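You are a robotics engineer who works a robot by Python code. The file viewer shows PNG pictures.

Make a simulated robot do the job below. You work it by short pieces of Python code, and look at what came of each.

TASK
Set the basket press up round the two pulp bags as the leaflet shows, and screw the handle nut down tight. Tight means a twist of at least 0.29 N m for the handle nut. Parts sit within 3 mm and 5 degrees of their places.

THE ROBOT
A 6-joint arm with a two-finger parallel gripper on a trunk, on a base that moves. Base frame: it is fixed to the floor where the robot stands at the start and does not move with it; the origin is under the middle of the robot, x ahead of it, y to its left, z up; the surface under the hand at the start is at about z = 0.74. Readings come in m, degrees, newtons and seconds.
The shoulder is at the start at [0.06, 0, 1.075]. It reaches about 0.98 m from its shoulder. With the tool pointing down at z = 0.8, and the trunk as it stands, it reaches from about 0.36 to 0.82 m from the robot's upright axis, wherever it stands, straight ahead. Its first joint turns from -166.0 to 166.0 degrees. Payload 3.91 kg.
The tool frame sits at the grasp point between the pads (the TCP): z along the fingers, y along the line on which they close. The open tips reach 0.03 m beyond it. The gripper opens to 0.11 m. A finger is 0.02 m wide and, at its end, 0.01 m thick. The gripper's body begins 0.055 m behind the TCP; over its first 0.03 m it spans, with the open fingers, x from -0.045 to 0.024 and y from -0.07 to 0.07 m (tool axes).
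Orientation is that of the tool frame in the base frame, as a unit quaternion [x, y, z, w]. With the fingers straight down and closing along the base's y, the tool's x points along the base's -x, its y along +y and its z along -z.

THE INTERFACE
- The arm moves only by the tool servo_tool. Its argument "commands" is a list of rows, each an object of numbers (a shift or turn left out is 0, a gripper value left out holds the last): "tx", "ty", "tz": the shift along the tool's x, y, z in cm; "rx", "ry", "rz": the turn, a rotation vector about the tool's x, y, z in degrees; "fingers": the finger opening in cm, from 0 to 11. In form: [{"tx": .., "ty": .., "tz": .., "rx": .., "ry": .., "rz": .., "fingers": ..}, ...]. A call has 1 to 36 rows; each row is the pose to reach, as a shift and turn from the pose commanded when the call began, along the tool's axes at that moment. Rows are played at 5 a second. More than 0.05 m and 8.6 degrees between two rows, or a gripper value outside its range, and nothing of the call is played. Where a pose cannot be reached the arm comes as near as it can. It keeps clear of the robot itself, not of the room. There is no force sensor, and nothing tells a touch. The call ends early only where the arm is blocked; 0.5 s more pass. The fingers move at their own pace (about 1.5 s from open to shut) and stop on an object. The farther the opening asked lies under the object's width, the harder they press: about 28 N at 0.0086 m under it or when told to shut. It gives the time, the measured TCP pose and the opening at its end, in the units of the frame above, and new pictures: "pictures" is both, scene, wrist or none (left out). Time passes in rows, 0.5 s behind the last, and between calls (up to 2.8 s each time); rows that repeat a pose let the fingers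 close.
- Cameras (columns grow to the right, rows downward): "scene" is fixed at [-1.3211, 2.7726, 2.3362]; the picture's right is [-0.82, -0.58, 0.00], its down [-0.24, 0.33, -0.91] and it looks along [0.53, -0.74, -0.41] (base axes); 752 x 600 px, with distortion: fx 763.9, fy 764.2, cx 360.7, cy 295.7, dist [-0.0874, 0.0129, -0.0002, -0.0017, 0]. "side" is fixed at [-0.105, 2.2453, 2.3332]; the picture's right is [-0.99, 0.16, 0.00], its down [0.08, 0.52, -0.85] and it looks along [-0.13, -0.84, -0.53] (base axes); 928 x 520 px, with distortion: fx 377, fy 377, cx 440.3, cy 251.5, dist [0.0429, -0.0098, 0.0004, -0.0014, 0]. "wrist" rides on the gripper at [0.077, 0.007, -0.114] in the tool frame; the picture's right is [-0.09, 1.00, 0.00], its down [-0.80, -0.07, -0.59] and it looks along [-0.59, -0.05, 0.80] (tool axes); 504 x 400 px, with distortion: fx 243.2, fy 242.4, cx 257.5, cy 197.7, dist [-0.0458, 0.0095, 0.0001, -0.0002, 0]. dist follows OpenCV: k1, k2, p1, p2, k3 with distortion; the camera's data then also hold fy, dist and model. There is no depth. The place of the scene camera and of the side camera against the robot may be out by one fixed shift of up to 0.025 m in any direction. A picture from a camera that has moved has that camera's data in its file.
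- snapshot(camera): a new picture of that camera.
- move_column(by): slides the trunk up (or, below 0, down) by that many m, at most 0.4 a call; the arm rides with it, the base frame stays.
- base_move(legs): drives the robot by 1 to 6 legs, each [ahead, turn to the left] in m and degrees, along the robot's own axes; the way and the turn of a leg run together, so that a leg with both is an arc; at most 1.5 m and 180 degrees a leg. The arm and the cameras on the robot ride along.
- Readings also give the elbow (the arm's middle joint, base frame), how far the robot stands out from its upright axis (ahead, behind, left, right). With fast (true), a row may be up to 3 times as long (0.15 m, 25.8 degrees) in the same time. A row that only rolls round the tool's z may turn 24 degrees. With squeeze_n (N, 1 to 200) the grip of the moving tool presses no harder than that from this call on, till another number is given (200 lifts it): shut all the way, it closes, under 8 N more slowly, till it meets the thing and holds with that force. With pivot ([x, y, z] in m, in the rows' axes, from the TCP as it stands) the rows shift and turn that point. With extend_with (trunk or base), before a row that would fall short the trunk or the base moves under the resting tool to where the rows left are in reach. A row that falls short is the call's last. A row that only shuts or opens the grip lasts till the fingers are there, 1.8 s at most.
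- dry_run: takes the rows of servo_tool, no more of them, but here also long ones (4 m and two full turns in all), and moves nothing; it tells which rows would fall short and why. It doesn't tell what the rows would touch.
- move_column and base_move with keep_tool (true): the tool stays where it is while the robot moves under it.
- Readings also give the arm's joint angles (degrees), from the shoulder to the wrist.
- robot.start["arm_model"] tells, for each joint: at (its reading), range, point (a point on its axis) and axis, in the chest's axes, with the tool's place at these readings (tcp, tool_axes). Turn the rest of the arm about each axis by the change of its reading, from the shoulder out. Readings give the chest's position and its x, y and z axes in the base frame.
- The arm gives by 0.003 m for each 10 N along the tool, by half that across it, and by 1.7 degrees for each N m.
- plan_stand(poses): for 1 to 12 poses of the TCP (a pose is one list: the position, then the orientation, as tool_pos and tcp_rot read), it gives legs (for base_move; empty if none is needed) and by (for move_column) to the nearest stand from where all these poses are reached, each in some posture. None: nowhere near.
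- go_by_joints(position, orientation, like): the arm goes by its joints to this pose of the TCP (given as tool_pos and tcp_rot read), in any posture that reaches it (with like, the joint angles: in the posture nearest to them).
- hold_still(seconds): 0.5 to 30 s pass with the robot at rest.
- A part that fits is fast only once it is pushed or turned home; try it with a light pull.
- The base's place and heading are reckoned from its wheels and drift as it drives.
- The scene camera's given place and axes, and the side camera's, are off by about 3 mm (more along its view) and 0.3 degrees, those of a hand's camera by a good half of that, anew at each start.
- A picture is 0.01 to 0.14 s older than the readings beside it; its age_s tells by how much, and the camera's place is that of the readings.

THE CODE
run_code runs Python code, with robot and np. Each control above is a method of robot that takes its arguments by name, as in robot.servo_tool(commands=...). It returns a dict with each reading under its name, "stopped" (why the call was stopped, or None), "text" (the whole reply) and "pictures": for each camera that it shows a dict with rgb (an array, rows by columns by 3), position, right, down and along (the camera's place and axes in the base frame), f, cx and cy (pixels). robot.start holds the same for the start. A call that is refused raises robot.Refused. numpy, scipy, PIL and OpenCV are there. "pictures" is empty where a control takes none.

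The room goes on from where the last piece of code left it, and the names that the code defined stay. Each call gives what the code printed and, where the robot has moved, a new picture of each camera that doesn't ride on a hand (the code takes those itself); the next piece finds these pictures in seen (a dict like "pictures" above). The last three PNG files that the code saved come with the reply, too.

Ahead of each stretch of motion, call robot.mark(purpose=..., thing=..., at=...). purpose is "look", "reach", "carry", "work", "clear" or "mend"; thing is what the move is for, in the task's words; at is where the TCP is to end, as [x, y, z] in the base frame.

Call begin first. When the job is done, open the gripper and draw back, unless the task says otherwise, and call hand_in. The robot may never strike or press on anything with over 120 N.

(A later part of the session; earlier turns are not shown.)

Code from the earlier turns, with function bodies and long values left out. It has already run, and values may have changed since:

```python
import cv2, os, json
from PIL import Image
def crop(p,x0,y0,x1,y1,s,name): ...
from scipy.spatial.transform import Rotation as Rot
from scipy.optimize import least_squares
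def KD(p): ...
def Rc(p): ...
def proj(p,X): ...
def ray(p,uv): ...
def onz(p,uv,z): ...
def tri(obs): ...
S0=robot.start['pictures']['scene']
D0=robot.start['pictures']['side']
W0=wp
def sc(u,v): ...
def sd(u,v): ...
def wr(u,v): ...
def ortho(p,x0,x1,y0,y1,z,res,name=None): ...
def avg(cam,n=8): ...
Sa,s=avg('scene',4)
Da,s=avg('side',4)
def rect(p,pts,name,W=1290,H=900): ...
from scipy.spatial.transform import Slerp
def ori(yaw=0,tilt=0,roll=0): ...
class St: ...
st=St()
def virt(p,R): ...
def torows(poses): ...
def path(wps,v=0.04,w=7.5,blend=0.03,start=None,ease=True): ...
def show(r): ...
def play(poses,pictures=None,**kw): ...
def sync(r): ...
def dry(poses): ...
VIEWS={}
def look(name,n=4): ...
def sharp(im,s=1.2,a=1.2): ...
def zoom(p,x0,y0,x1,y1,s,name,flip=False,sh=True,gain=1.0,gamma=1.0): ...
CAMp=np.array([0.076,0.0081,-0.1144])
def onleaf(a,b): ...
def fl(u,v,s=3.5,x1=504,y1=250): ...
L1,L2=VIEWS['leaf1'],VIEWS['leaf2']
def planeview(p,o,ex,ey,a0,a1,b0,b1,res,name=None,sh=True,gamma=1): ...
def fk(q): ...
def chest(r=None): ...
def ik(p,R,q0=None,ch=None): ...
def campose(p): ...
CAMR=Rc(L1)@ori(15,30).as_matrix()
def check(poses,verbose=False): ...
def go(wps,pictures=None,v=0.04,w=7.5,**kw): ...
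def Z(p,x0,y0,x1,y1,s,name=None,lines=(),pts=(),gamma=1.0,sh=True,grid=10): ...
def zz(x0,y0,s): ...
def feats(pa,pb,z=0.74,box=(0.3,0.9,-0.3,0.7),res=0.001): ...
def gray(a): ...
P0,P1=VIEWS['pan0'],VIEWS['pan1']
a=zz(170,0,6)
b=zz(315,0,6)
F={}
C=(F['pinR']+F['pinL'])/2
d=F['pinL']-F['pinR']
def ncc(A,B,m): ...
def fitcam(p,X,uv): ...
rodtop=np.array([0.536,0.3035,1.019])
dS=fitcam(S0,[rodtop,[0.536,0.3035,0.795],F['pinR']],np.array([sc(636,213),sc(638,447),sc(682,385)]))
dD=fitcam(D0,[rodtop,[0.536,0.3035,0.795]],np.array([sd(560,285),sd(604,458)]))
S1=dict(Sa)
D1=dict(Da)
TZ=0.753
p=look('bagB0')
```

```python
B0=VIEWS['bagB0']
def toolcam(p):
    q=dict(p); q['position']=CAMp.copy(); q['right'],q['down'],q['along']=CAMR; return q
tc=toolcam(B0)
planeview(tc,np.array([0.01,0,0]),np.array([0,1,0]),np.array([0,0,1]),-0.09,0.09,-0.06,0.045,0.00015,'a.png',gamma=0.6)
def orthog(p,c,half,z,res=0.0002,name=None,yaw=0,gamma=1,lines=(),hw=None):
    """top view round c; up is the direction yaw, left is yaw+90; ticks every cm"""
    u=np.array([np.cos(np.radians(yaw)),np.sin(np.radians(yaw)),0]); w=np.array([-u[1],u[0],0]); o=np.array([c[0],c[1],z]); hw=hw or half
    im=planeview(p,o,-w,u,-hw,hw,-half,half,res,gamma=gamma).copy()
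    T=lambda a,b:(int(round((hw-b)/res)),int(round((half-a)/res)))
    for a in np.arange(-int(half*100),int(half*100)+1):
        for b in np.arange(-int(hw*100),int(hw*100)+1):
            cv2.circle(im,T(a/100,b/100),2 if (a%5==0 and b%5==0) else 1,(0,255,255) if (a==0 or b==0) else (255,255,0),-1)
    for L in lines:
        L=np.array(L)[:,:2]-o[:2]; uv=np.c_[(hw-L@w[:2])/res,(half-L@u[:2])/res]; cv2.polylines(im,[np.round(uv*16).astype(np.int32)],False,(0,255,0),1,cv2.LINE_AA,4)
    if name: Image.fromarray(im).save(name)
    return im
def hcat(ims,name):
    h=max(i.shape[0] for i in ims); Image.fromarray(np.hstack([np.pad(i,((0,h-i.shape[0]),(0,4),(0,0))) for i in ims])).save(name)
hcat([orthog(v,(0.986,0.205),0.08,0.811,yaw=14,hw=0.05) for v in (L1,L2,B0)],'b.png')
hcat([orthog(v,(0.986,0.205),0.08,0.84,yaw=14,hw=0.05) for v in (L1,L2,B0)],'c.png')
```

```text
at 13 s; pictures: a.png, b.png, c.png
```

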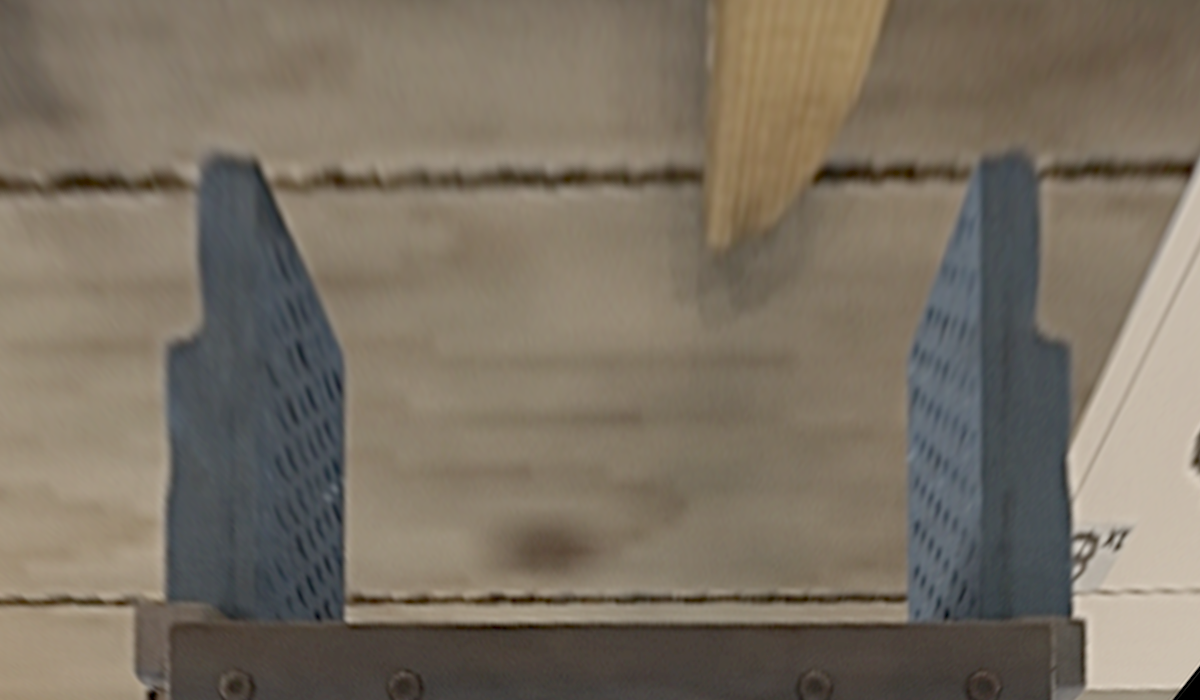

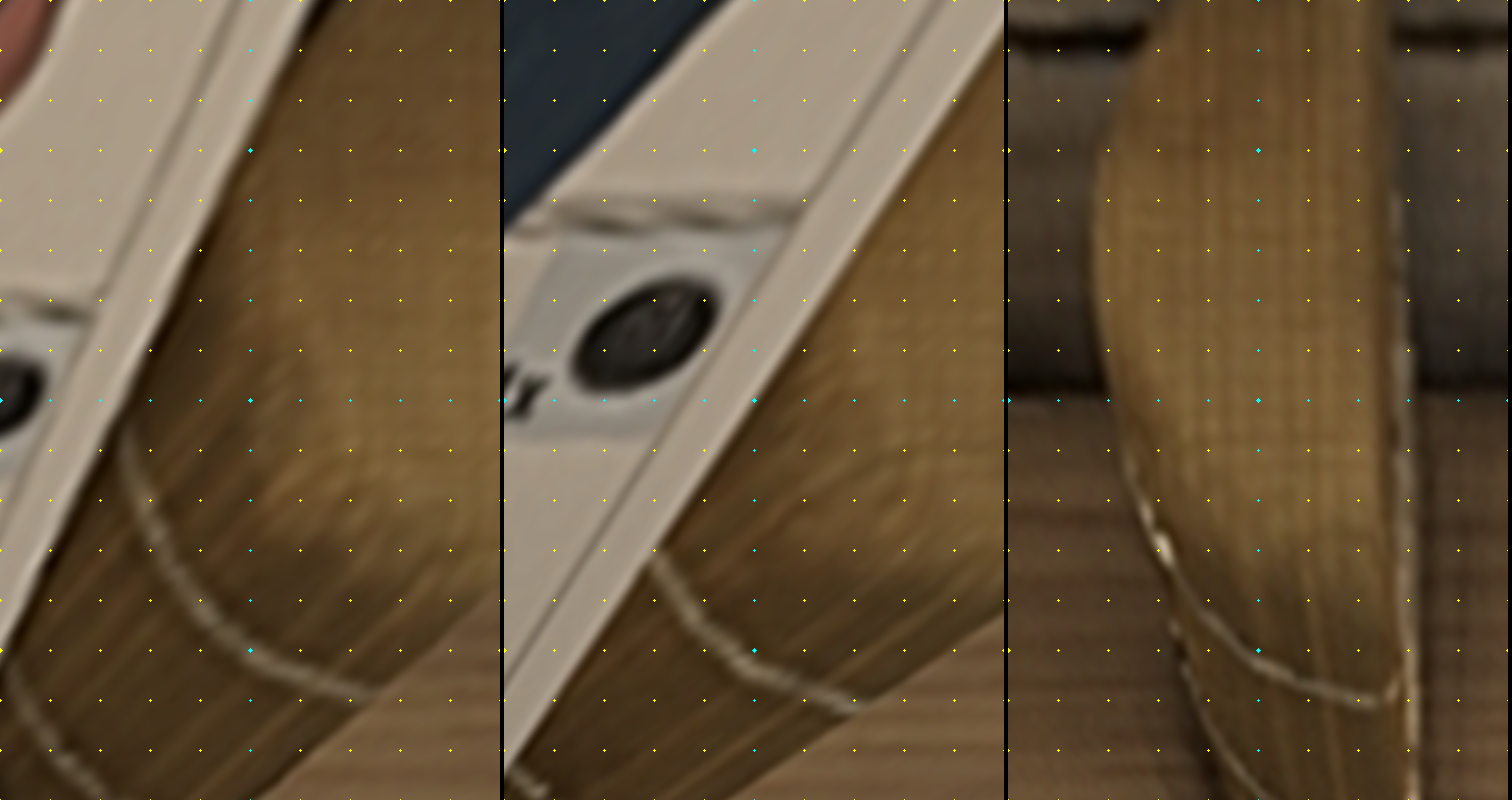

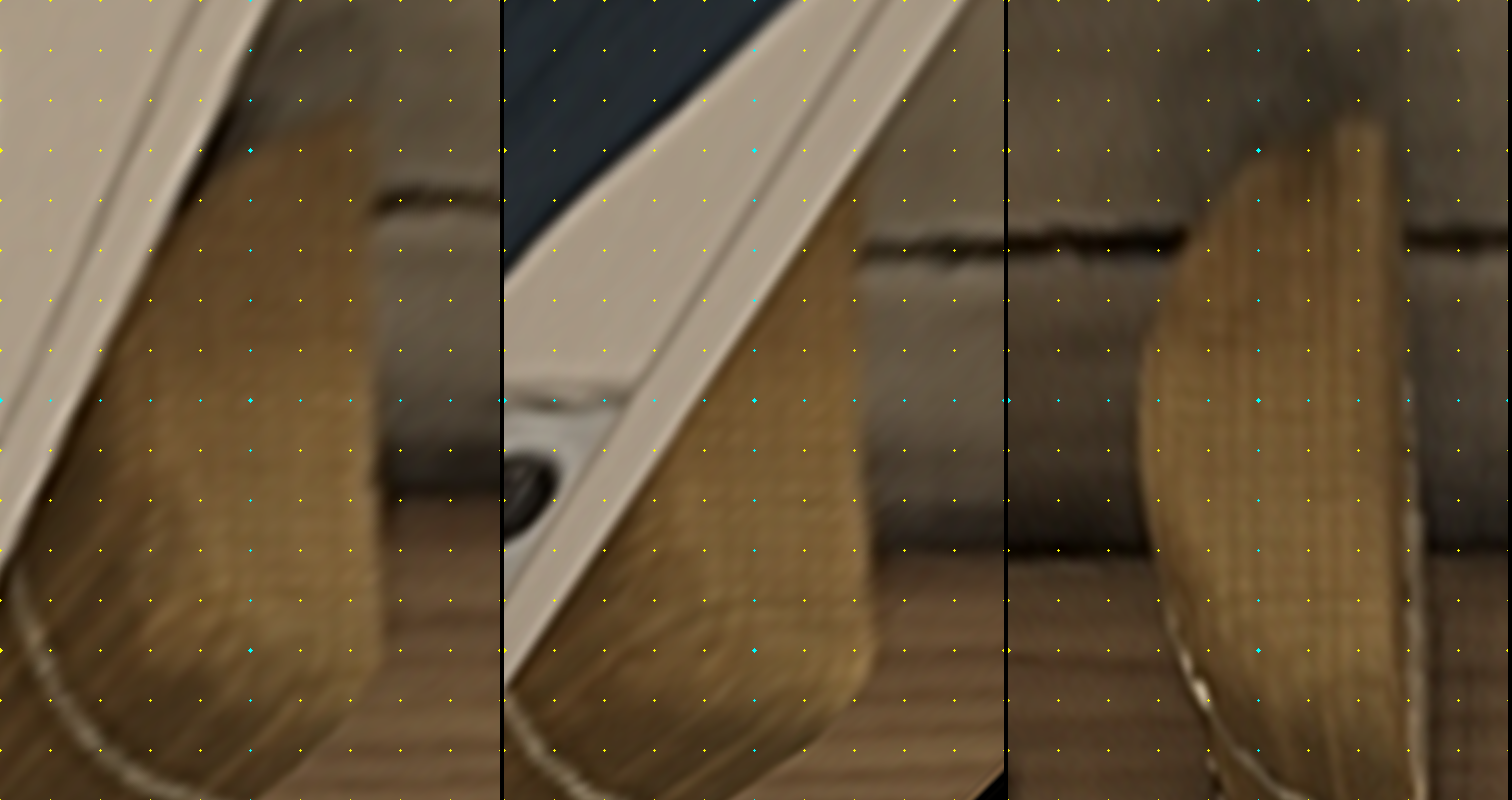

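```python
CAMp=np.array([0.0765,0.0074,-0.1142])
def U(yaw): return np.array([np.cos(np.radians(yaw)),np.sin(np.radians(yaw)),0.])
def Wv(yaw): return U(yaw+90)
UP=np.array([0,0,1.])
cB=np.array([0.986,0.205,0])-0.002*U(14)-0.005*Wv(14)
RB=ori(14.5,30); gB=cB-0.035*U(14.5)+0.822*UP; print(gB)
pre=gB-RB.apply([0,0,0.075])
go([dict(p=pre-RB.apply([0,0,0.02]),R=RB,f=9.5),dict(p=pre,f=9.0)],v=0.035)
p=look('bagB1'); print(campose(p)[0]-st.p)
Z(p,0,0,504,250,3.5,'a.png',grid=20)
hcat([orthog(v,(0.986,0.205),0.08,z,yaw=14,hw=0.04) for z in (0.811,0.84) for v in (B0,p)],'b.png')
```

```text
[0.9514 0.1909 0.822 ]
rows 6 margin 48.3 max joint step 4.1 end [-14.  51.   0.  83.   0.  15.  -0.]
t 15.2 pos [0.9178, 0.1829, 0.8877] err mm [2.7 1.4 0.7] deg [ 0.1  -0.02 -0.2 ] open 0.0901 j [-14.5, 51.4, 0.0, 82.6, -0.1, 15.9, 0.3] stopped None
[0.0019 0.0034 0.0013]
at 15 s; pictures: scene, side, a.png, b.png
```

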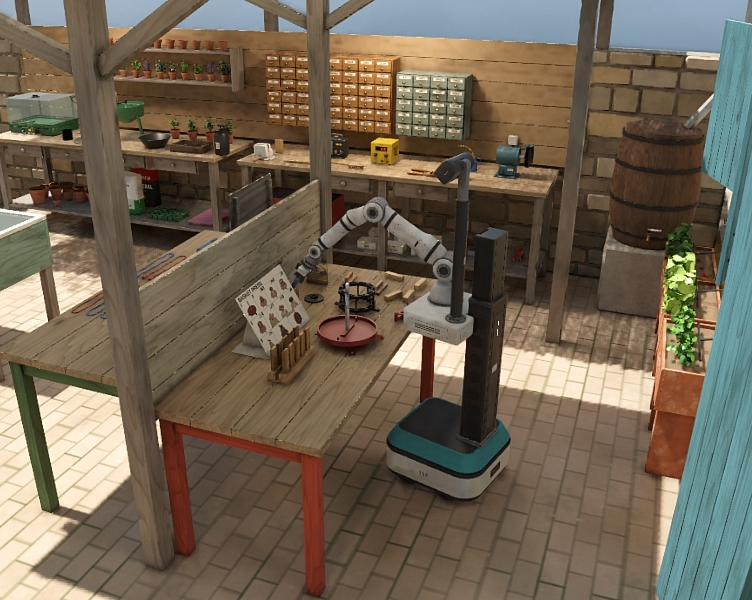

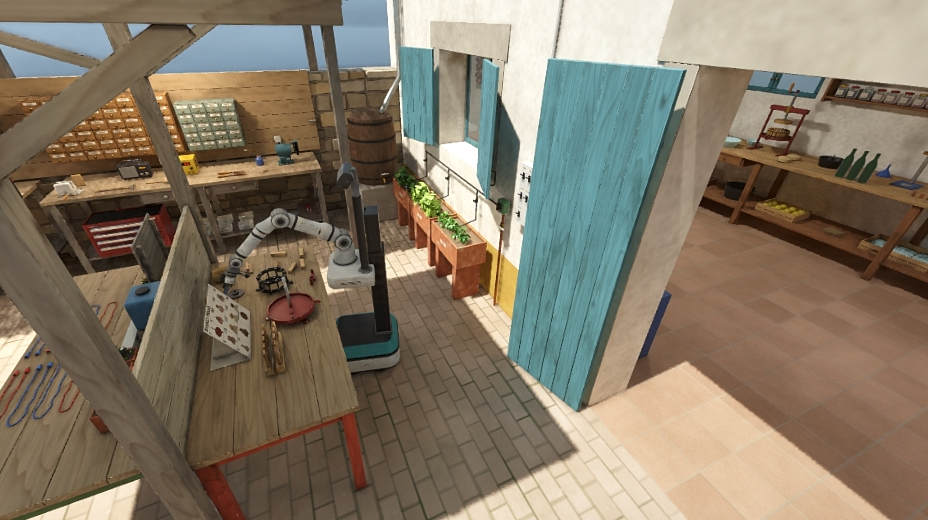

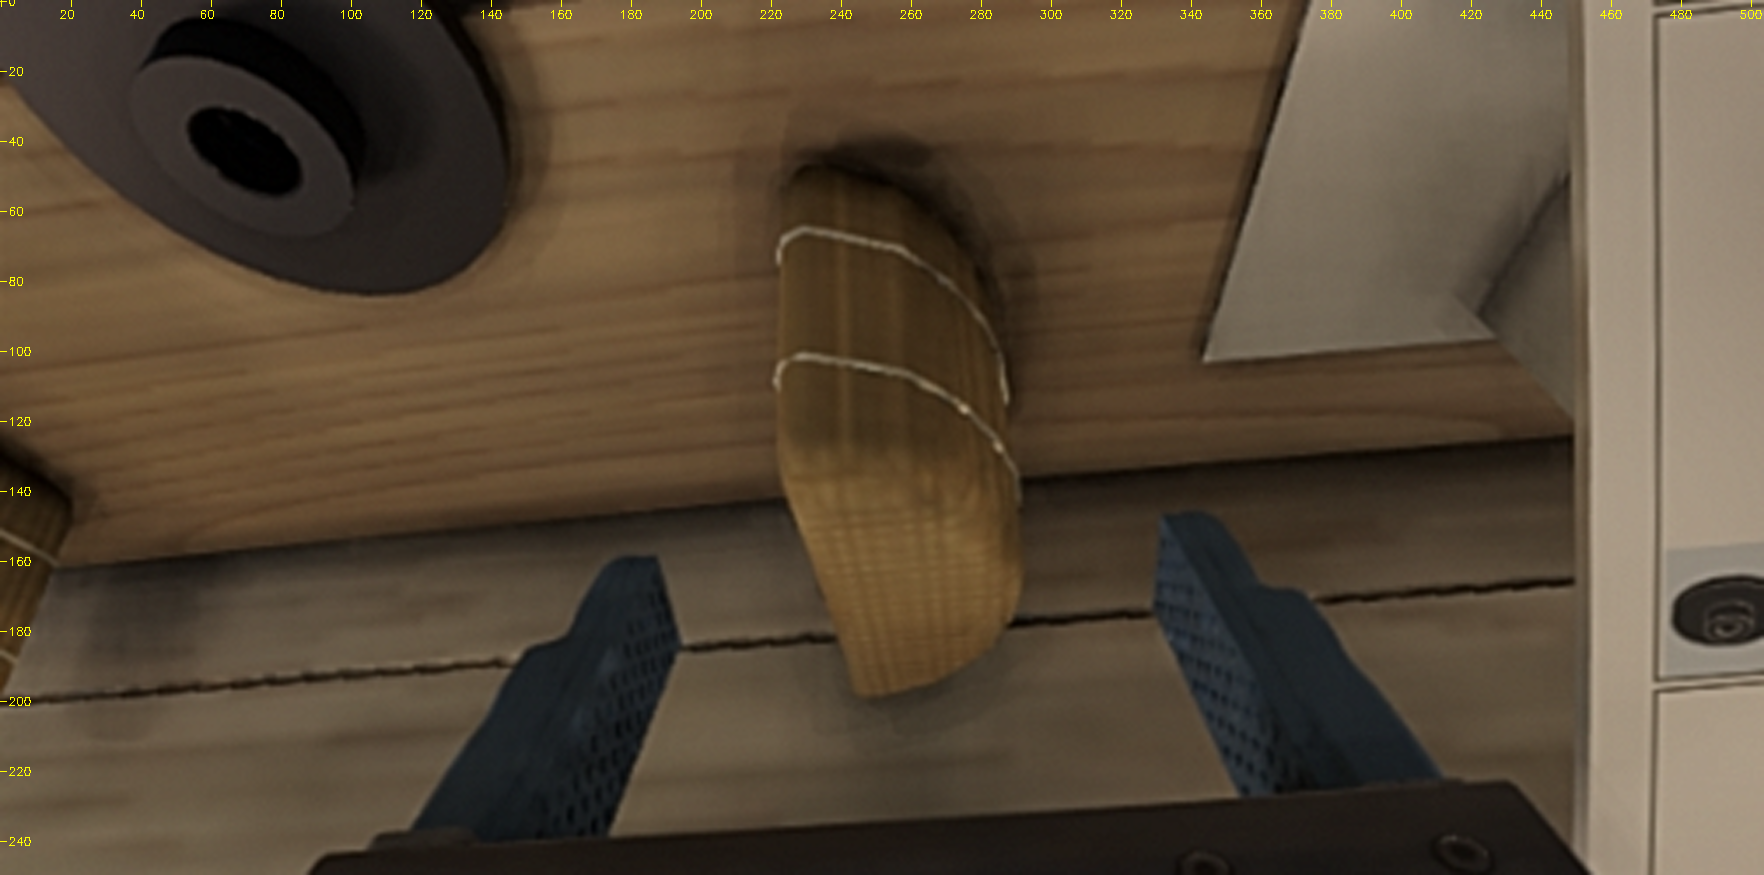

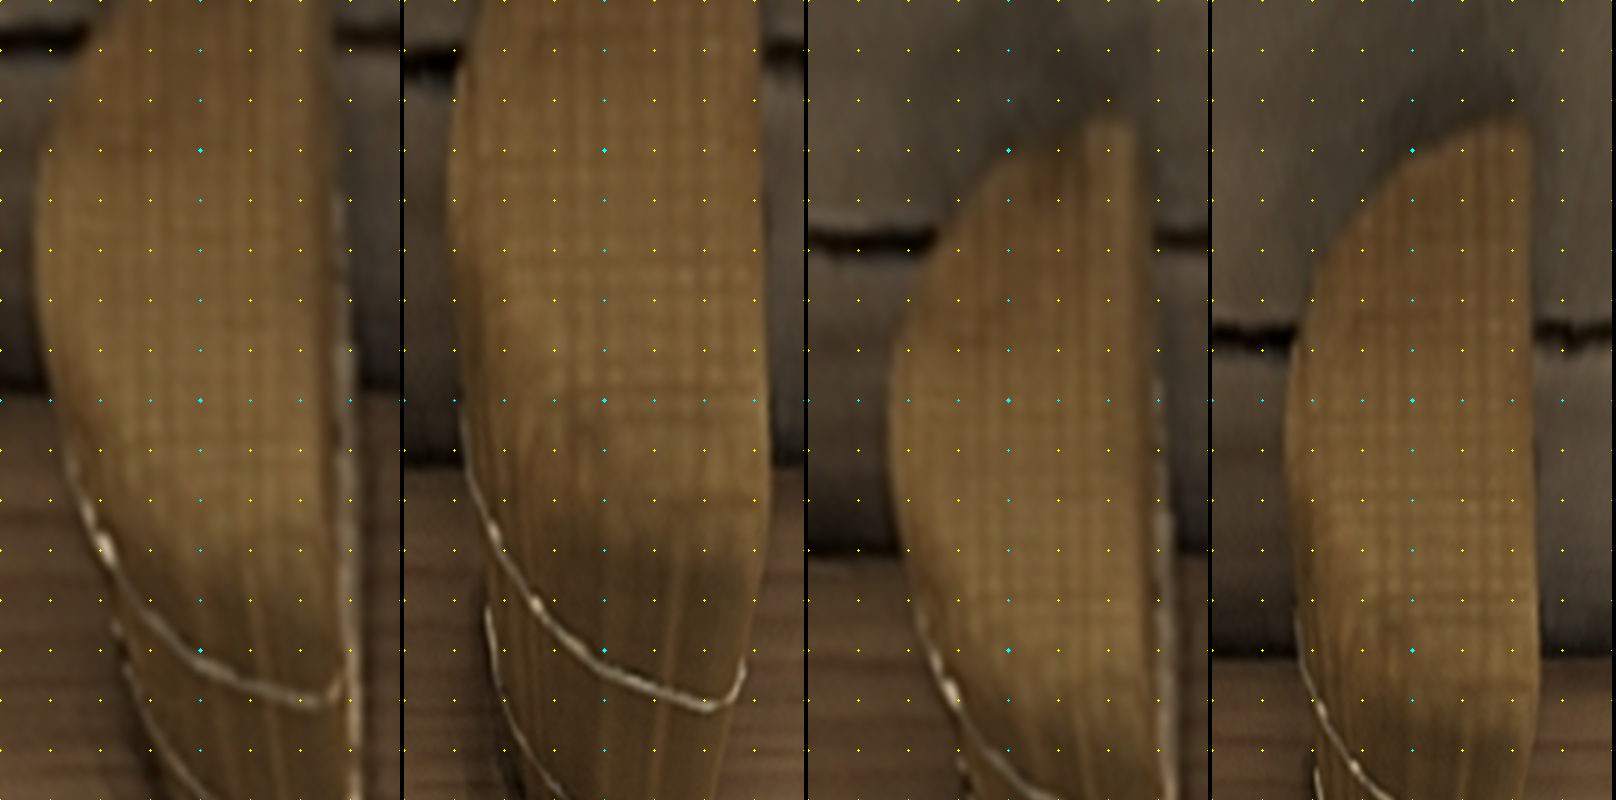

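```python
LOG=[]
_look=look
def look(name,n=4):
    p=_look(name,n); p['cmd']=(st.p.copy(),st.R); a,b=campose(p)
    print(name,'cam-cmd mm',np.round((a-st.p)*1000,1),'deg',np.round((b*st.R.inv()).as_rotvec(degrees=True),2)); return p
VIEWS['bagB1']['cmd']=(st.p.copy(),st.R); VIEWS['bagB0']['cmd']=(np.array([0.84,0.11,1.0]),ori(14,28))
gB=gB-0.0017*U(14)-0.0012*Wv(14)
pl=path([dict(p=gB,f=7.5)],v=0.025); pl+= [(gB,RB,0.0)]
play(pl)
p=look('bagB2'); print(st.last['text'])
Z(p,0,0,504,250,3.5,'a.png',grid=20)
```

```text
t 17.4 pos [0.9521, 0.1912, 0.8225] err mm [2.1 1.9 0.5] deg [-0.06  0.1  -0.13] open 0.0521 j [-14.4, 61.9, 0.0, 71.9, 0.1, 16.2, -0.1] stopped None
bagB2 cam-cmd mm [1.3 1.  0.6] deg [ 0.09  0.26 -0.12]
time_s: 17.4
tool_pos: [0.9521, 0.1912, 0.8225]
tcp_rot: [-0.121, 0.959, 0.032, 0.256]
opening: 0.0521
joint angles: [-14.4, 61.9, 0.0, 71.9, 0.1, 16.2, -0.1]
elbow: [0.5667, 0.0941, 1.2308]
joints allow a turn about the tool's z of: [170.0, -170.0]
trunk travel left (down, up): [-0.5, 0.11]
robot x, y, heading: [0.1472, 0.002, -0.2]
stands out: [0.833, 0.26, 0.263, 0.263]
chest position: [0.1505, 0.0001, 1.0751]
chest axes: [[1.0, 0.0012, -0.0002], [-0.0012, 1.0, 0.0], [0.0002, 0.0, 1.0]]
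at 17 s; pictures: scene, side, a.png
```

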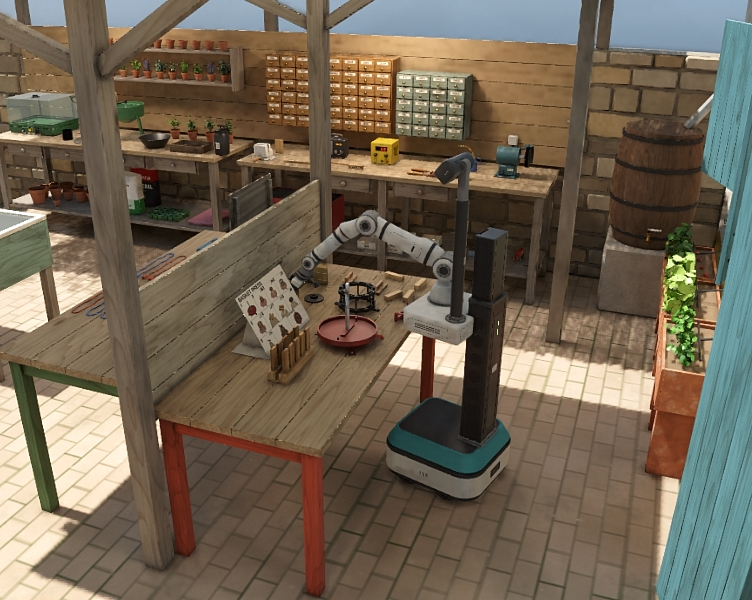

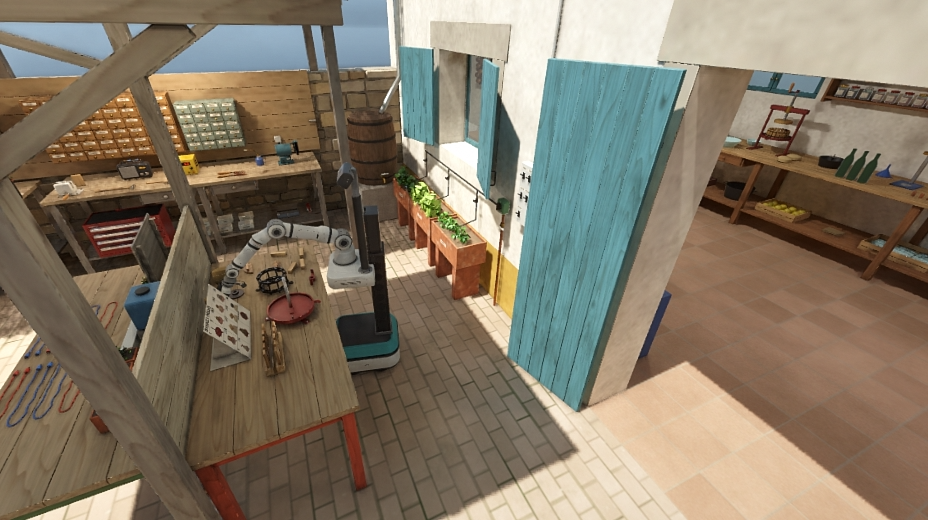

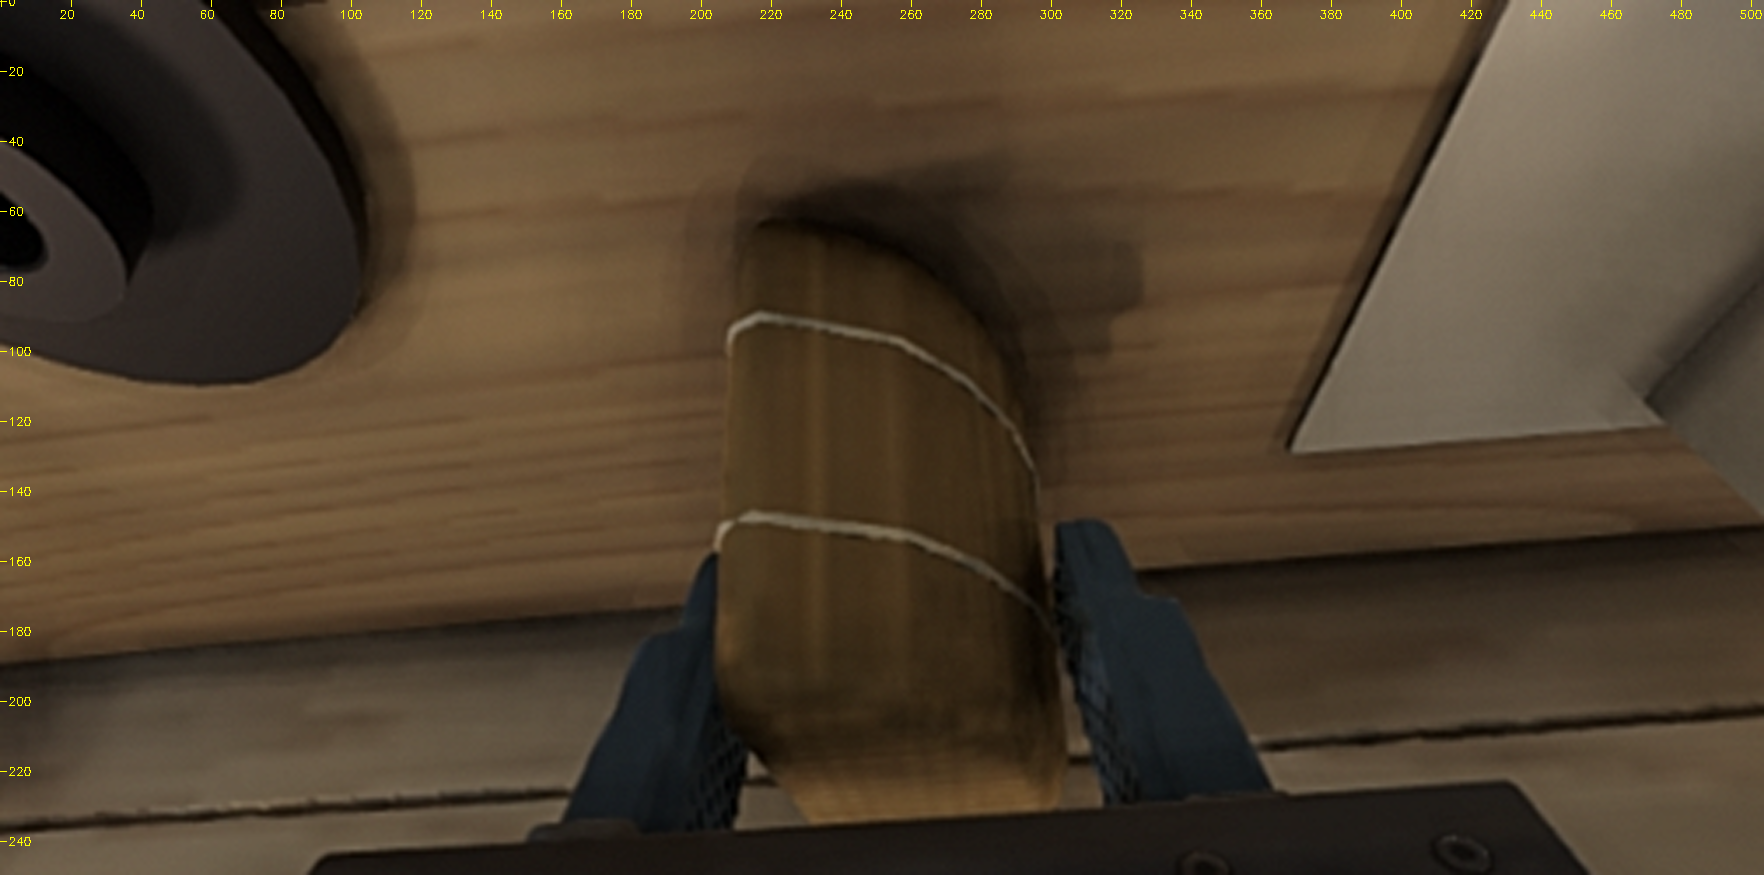

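```python
B1,B2=VIEWS['bagB1'],VIEWS['bagB2']
def atpose(p,pos,R):
    q=dict(p); v=virt(pos,R)
    for k in ('position','right','down','along'): q[k]=v[k]
    return q
off=np.array([0.0017,0.0017,0.0007])
B1c=atpose(B1,B1['cmd'][0]+off,B1['cmd'][1]); B2c=atpose(B2,B2['cmd'][0]+off,B2['cmd'][1]); B0c=atpose(B0,B0['cmd'][0]+off,B0['cmd'][1])
hcat([orthog(v,(0.986,0.205),0.08,z,yaw=14,hw=0.04) for z in (0.811,0.782) for v in (B1c,B2c)],'a.png')
hcat([orthog(v,(0.986,0.205),0.09,TZ,yaw=14,hw=0.13,res=0.0004) for v in (B0c,B1c,B2c)],'b.png')
def circ(c,r,z,a0=0,a1=360,n=73):
    a=np.radians(np.linspace(a0,a1,n)); return np.c_[c[0]+r*np.cos(a),c[1]+r*np.sin(a),np.full(n,z)]
PC=np.array([0.536,0.3035,0]); PY=104.5
L=[circ(PC,0.133,0.807),circ(PC,0.125,0.807),(circ(PC,0.125,0.787),(0,255,255))]
hcat([Z(P1,170,0,370,190,4.5,lines=L),Z(W0,315,0,504,190,4.5,lines=L)],'c.png')
```

```text
at 17 s; pictures: a.png, b.png, c.png
```

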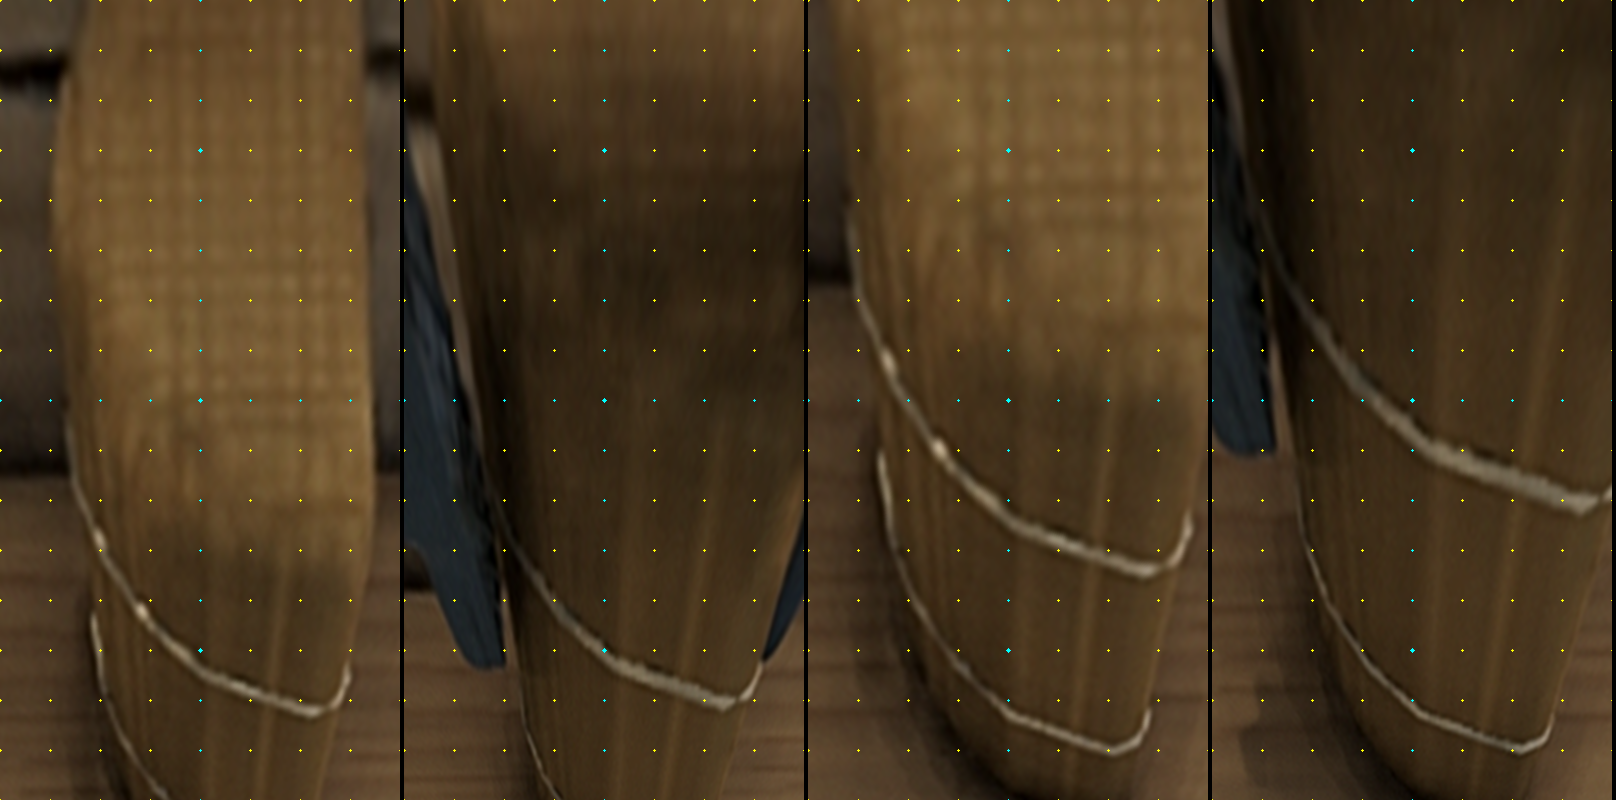

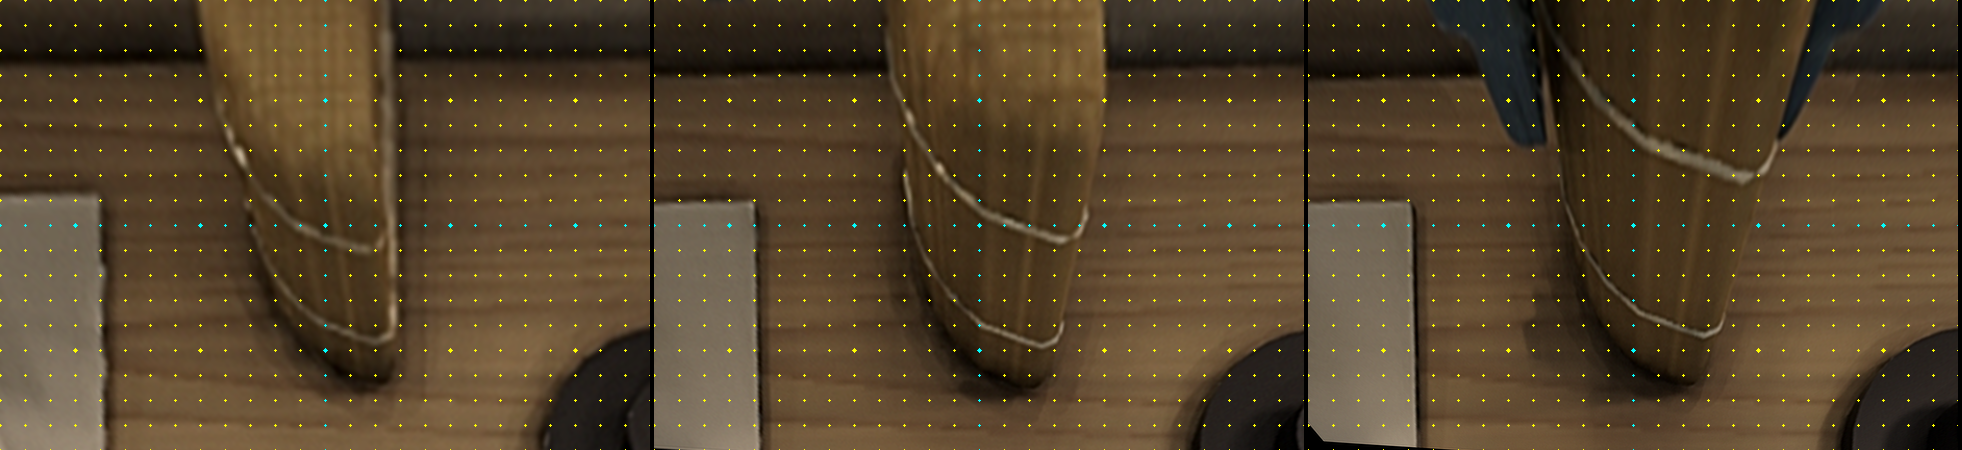

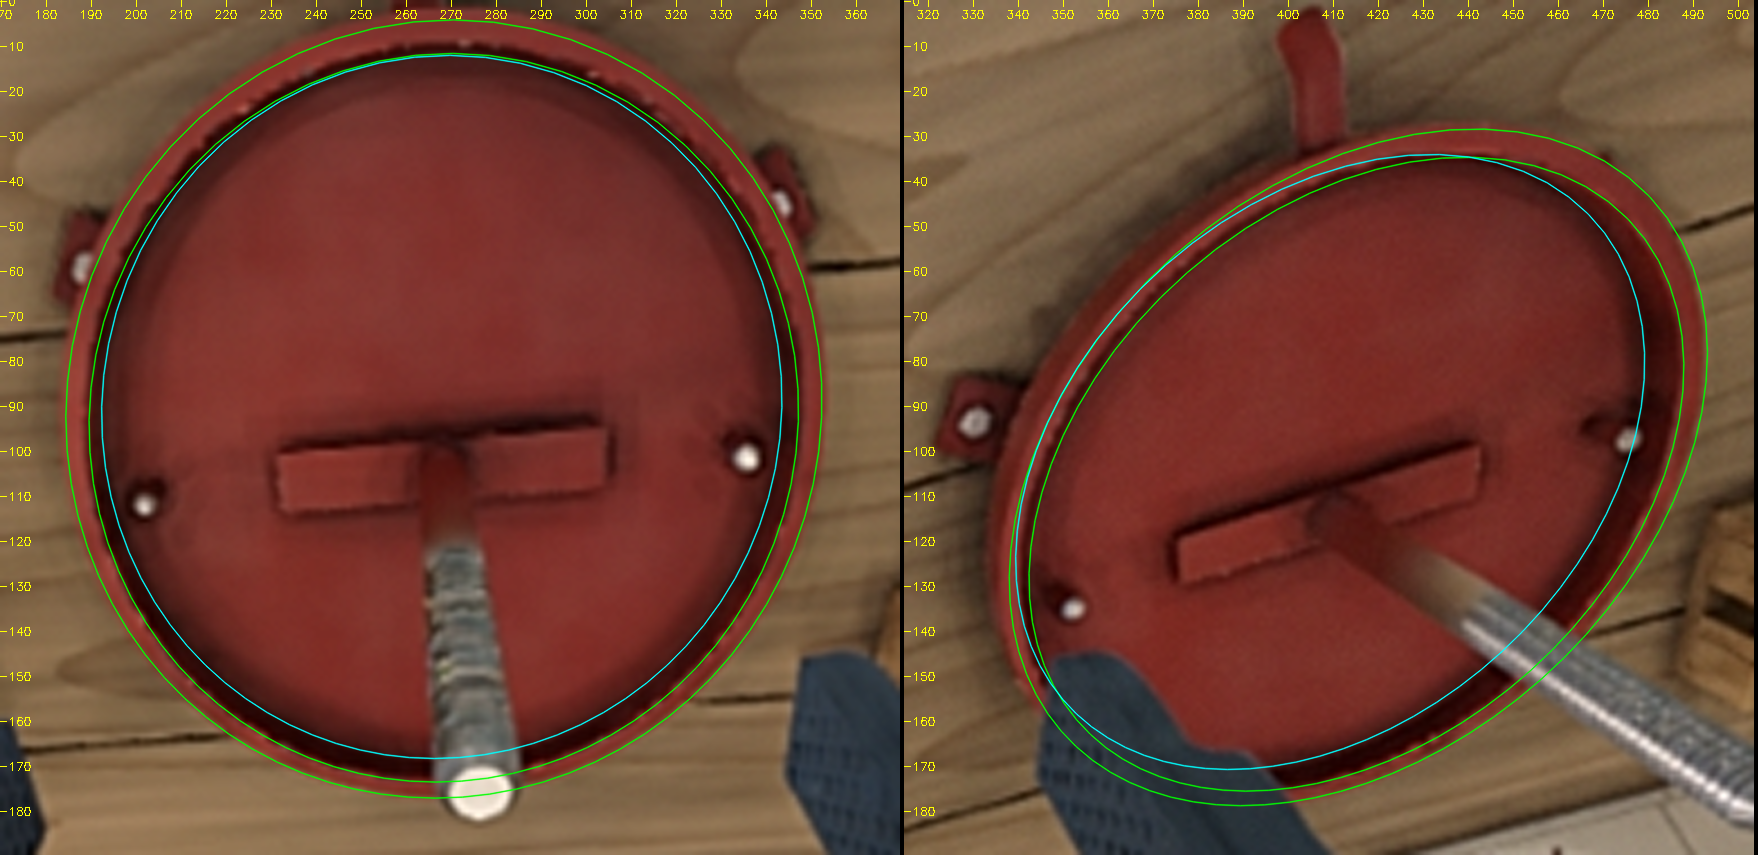

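```python
st.p=st.p+off
def boxpts(x0,x1,y0,y1,z0,z1,s=0.005):
    g=[np.linspace(a,b,max(2,int(np.ceil((b-a)/s))+1)) for a,b in((x0,x1),(y0,y1),(z0,z1))]
    X=np.stack(np.meshgrid(*g,indexing='ij'),-1); m=np.zeros(X.shape[:3],bool); m[0]=m[-1]=True;m[:,0]=m[:,-1]=True;m[:,:,0]=m[:,:,-1]=True
    return X[m]
_body=np.vstack([boxpts(-.045,.026,-.072,.072,-.12,-.055),boxpts(0.06,0.098,-.012,.026,-.135,-.096)]+[circ((0,0),0.046,z,n=25) for z in np.arange(-.24,-.12,.01)])
def handpts(f):
    h=f/200
    return np.vstack([boxpts(-.01,.01,h,h+.009,-.005,.027,.003),boxpts(-.01,.01,-h-.009,-h,-.005,.027,.003),boxpts(-.01,.01,h,h+.014,-.055,-.005,.004),boxpts(-.01,.01,-h-.014,-h,-.055,-.005,.004)])
def sd_cyl(c,r,z0,z1):
    def f(X):
        a=np.hypot(X[:,0]-c[0],X[:,1]-c[1])-r; b=np.maximum(z0-X[:,2],X[:,2]-z1)
        return np.minimum(np.maximum(a,b),0)+np.hypot(np.maximum(a,0),np.maximum(b,0))
    return f
def sd_box(c,ax,h):
    c=np.array(c);ax=np.array(ax);h=np.array(h)
    def f(X):
        q=np.abs((X-c)@ax.T)-h; return np.linalg.norm(np.maximum(q,0),axis=1)+np.minimum(q.max(1),0)
    return f
def sd_ring(c,r0,r1,z0,z1):
    def f(X):
        a=np.abs(np.hypot(X[:,0]-c[0],X[:,1]-c[1])-(r0+r1)/2)-(r1-r0)/2; b=np.maximum(z0-X[:,2],X[:,2]-z1)
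        return np.minimum(np.maximum(a,b),0)+np.hypot(np.maximum(a,0),np.maximum(b,0))
    return f
u_,w_=U(14.5),Wv(14.5); ln=-u_*0.866+UP*0.5; ls=u_*0.5+UP*0.866
OBS={'rod':sd_cyl(PC,0.0085,0.78,1.02),'rim':sd_ring(PC,0.124,0.134,0.77,0.808),'table':lambda X:X[:,2]-TZ,
 'leaflet':sd_box(u_*0.908+w_*0.26+UP*0.885,[ln,w_,ls],[0.004,0.222,0.155]),'cage':sd_cyl((0.70,0.0),0.095,TZ,0.84),
 'staves':sd_box(u_*0.715+w_*0.47+UP*0.82,[u_,w_,UP],[0.04,0.14,0.07]),'wall':lambda X:np.maximum(1.095-X@u_,X[:,2]-1.3)}
def clear(poses,held=None,fm=None,skip=(),sub=3):
    res={}; prev=(st.p,st.R,st.f)
    for i,(p,R,f) in enumerate(poses):
        sl=Slerp([0,1],Rot.concatenate([prev[1],R]))
        for t in np.linspace(0,1,sub+1)[1:]:
            pp=prev[0]*(1-t)+np.array(p)*t; RR=sl(t); ff=fm if fm is not None else prev[2]*(1-t)+f*t
            for nm,pts in (('body',_body),('fing',handpts(ff)),('held',held)):
                if pts is None: continue
                X=RR.apply(pts)+pp
                for k,o in OBS.items():
                    if k in skip: continue
                    d=o(X).min()
                    if d<res.get((nm,k),(9,))[0]: res[(nm,k)]=(d,i)
        prev=(np.array(p),R,f)
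    print('clear:',', '.join('%s/%s %.1f@%d'%(a,b,d*1000,i) for (a,b),(d,i) in sorted(res.items(),key=lambda x:x[1][0]) if d<0.04))
    return res
def bagpts(side,d,h,tilt):
    """bag in the tool frame; side=+1: round side to tool +y; d ahead, bottom h under the TCP"""
    a=np.radians(np.linspace(-70,70,25)); o=[(0.064*np.sin(t),0.064*np.cos(t)-0.0375) for t in a]+[(x,-0.0265) for x in np.linspace(-.06,.06,25)]
    X=np.array([(d+x,side*y,z-h) for x,y in o for z in np.linspace(0,0.088,12)])
    return ori(0,tilt).inv().apply(X)
FZ=0.787
HB=bagpts(1,0.0357,0.0697,30)
RP=ori(PY,30); tB=PC-0.0357*U(PY)+0.038*Wv(PY)+(FZ+0.0697)*UP
preB=tB+0.035*UP+0.006*Wv(PY)
wps=[dict(p=st.p+0.03*UP-0.005*u_,v=0.025),dict(p=(0.90,0.17,0.925)),dict(p=(0.76,0.115,0.945),R=ori(45,30)),dict(p=(0.60,0.14,0.94),R=ori(85,30)),dict(p=preB+0.025*UP+0.012*Wv(PY)-0.04*U(PY),R=RP),dict(p=preB,v=0.025)]
pl=path(wps); check(pl); clear(pl,HB,fm=5.2); dry(pl)
```

```text
rows 19 margin 7.9 max joint step 27.4 end [ -26.   27.    0.  137.   74.   31. -148.]
clear: held/rod 1.7@15, held/table 4.1@0, fing/rod 7.8@18, body/rod 15.8@18, body/leaflet 19.4@0, held/wall 30.6@0, held/cage 32.6@10
every row is in reach
at 17 s; pictures: scene, side
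```

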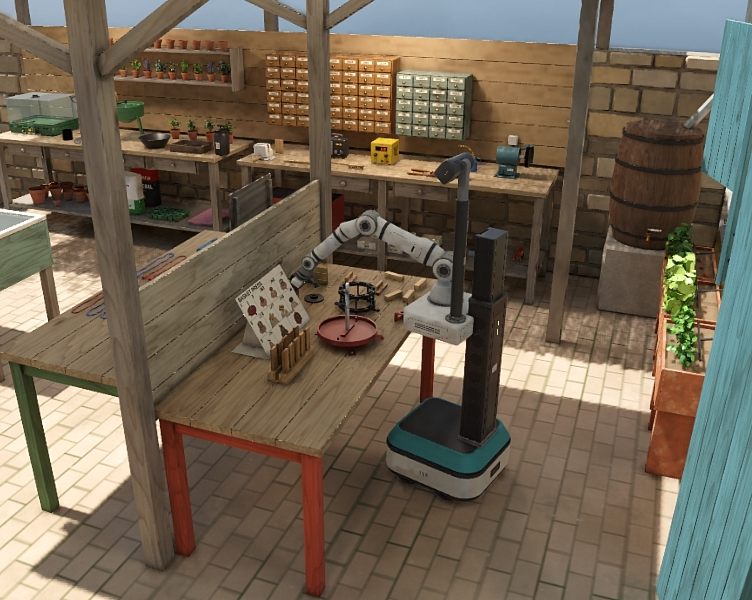

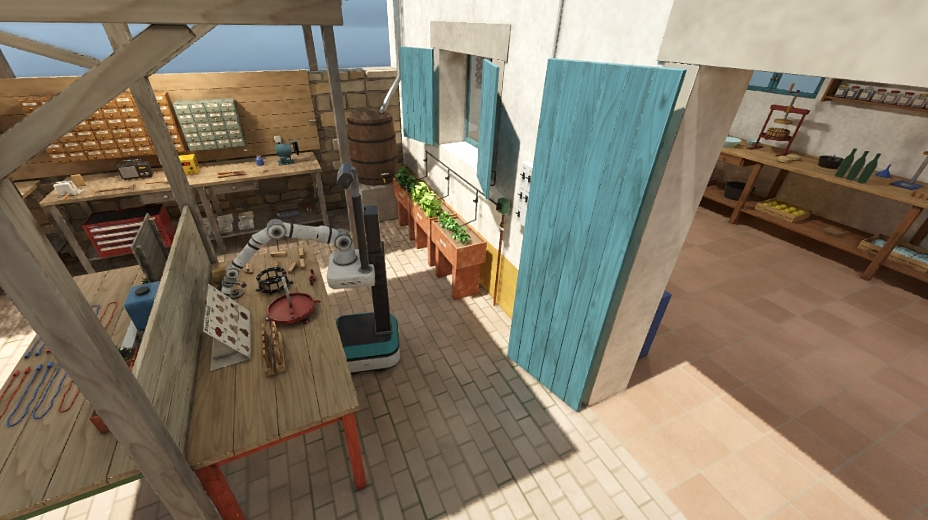

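```python
check(pl,True)
wps=[dict(p=st.p+0.03*UP-0.005*u_,v=0.025),dict(p=(0.90,0.165,0.935),R=ori(17,29)),dict(p=(0.77,0.10,0.96),R=ori(50,28)),dict(p=(0.60,0.125,0.95),R=ori(90,30)),dict(p=PC-0.125*U(PY)+0.05*Wv(PY)+0.925*UP,R=RP),dict(p=preB,v=0.028)]
pl=path(wps); check(pl,True); clear(pl,HB,fm=5.2);
```

```text
[0.95  0.191 0.835] [-14.  60.   0.  73.   0.  17.  -0.] 0.0
[0.941 0.187 0.862] [-14.  57.   0.  76.   0.  17.  -0.] 0.0
[0.92  0.178 0.894] [-14.  51.   0.  83.   1.  17.  -1.] 0.0
[0.898 0.169 0.925] [-14.  45.   0.  88.   2.  17.  -3.] 0.0
[0.863 0.156 0.93 ] [-12.  41.   0.  96.  22.  14. -31.] 0.0
[0.829 0.142 0.935] [-10.  37.   0. 103.  41.  15. -58.] 0.0
[0.795 0.129 0.94 ] [ -7.  33.   0. 109.  54.  18. -79.] 0.0
[0.76  0.115 0.945] [ -5.  30.   0. 114.  59.  22. -93.] 0.0
[0.73  0.12  0.944] [  -5.   28.    0.  118.   62.   25. -103.] 0.0
[0.701 0.124 0.943] [  -5.   27.    0.  122.   63.   28. -111.] 0.0
[0.671 0.129 0.942] [  -5.   25.    0.  125.   62.   30. -118.] 0.0
[0.641 0.134 0.941] [  -5.   24.    0.  128.   61.   33. -124.] 0.0
[0.611 0.138 0.94 ] [  -5.   22.    0.  131.   59.   35. -129.] 0.0
[0.58  0.155 0.935] [  -8.   22.    0.  134.   60.   35. -134.] 0.0
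[0.549 0.179 0.928] [ -12.   21.    0.  136.   62.   34. -138.] 0.0
[0.518 0.203 0.921] [ -17.   22.    0.  139.   64.   34. -142.] 0.0
[0.501 0.226 0.911] [ -22.   23.    0.  139.   67.   32. -145.] 0.0
[0.502 0.247 0.898] [ -25.   26.    0.  138.   72.   31. -147.] 0.0
[0.502 0.258 0.892] [ -26.   27.    0.  137.   74.   31. -148.] 0.0
rows 19 margin 7.9 max joint step 27.4 end [ -26.   27.    0.  137.   74.   31. -148.]
[0.95  0.191 0.835] [-14.  60.   0.  73.   0.  16.  -0.] 0.0
[0.943 0.187 0.86 ] [-14.  57.   0.  76.   1.  17.  -1.] 0.0
[0.924 0.178 0.893] [-14.  52.   0.  81.   3.  18.  -5.] 0.0
[0.906 0.168 0.925] [-13.  46.   0.  86.   5.  19.  -8.] 0.0
[0.881 0.155 0.939] [-11.  42.   0.  91.  16.  19. -24.] 0.0
[0.852 0.141 0.944] [ -9.  39.   0.  97.  29.  19. -45.] 0.0
[0.824 0.127 0.95 ] [ -7.  35.   0. 102.  39.  21. -63.] 0.0
[0.795 0.113 0.955] [ -5.  33.   0. 107.  45.  24. -77.] 0.0
[0.767 0.1   0.96 ] [ -3.  30.   0. 111.  48.  28. -88.] 0.0
[0.736 0.105 0.958] [ -3.  28.   0. 115.  51.  30. -99.] 0.0
[0.706 0.109 0.956] [  -2.   26.    0.  119.   53.   33. -108.] 0.0
[0.675 0.114 0.954] [  -2.   25.    0.  122.   53.   35. -115.] 0.0
[0.644 0.118 0.953] [  -3.   23.    0.  126.   53.   37. -122.] 0.0
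[0.614 0.123 0.951] [  -3.   22.    0.  129.   53.   39. -128.] 0.0
[0.582 0.135 0.945] [  -5.   21.    0.  132.   53.   39. -134.] 0.0
[0.55  0.153 0.935] [  -8.   21.    0.  136.   55.   38. -139.] 0.0
[0.519 0.171 0.925] [ -12.   21.    0.  139.   57.   36. -144.] 0.0
[0.514 0.196 0.915] [ -16.   22.    0.  139.   62.   34. -145.] 0.0
[0.509 0.221 0.906] [ -20.   24.    0.  138.   67.   33. -146.] 0.0
[0.505 0.246 0.896] [ -24.   26.    0.  137.   72.   31. -147.] 0.0
[0.502 0.258 0.892] [ -26.   27.    0.  137.   74.   31. -148.] 0.0
rows 21 margin 8.2 max joint step 21.2 end [ -26.   27.    0.  137.   74.   31. -148.]
clear: held/table 3.9@0, fing/rod 7.8@20, held/rod 9.0@20, body/rod 15.8@20, body/leaflet 19.4@0, held/wall 30.6@0, held/rim 33.9@18
at 17 s; pictures: none, as the robot has not moved
```

```python
robot.mark(purpose='carry',thing='pulp bag',at=tB.tolist())
play(pl)
p=look('bagB3')
Z(p,0,0,504,250,3.5,'a.png',grid=20,lines=[circ(PC,0.133,0.807),circ(PC,0.125,0.807)],pts=[F['pinR'],F['pinL'],F['rib1'],F['rib2'],F['rib3'],F['rib4']])
crop(seen['scene'],300,260,400,370,8,'b.png')
```

```text
t 22.1 pos [0.5033, 0.2575, 0.8906] err mm [ 1.  -0.4 -1.1] deg [-0.18 -0.07 -0.21] open 0.052 j [-26.5, 27.1, 0.0, 136.8, 73.8, 30.3, -147.5] stopped None
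bagB3 cam-cmd mm [ 1.3  0.9 -1.1] deg [-0.44 -0.04 -0.16]
at 22 s; pictures: scene, side, a.png, b.png
```

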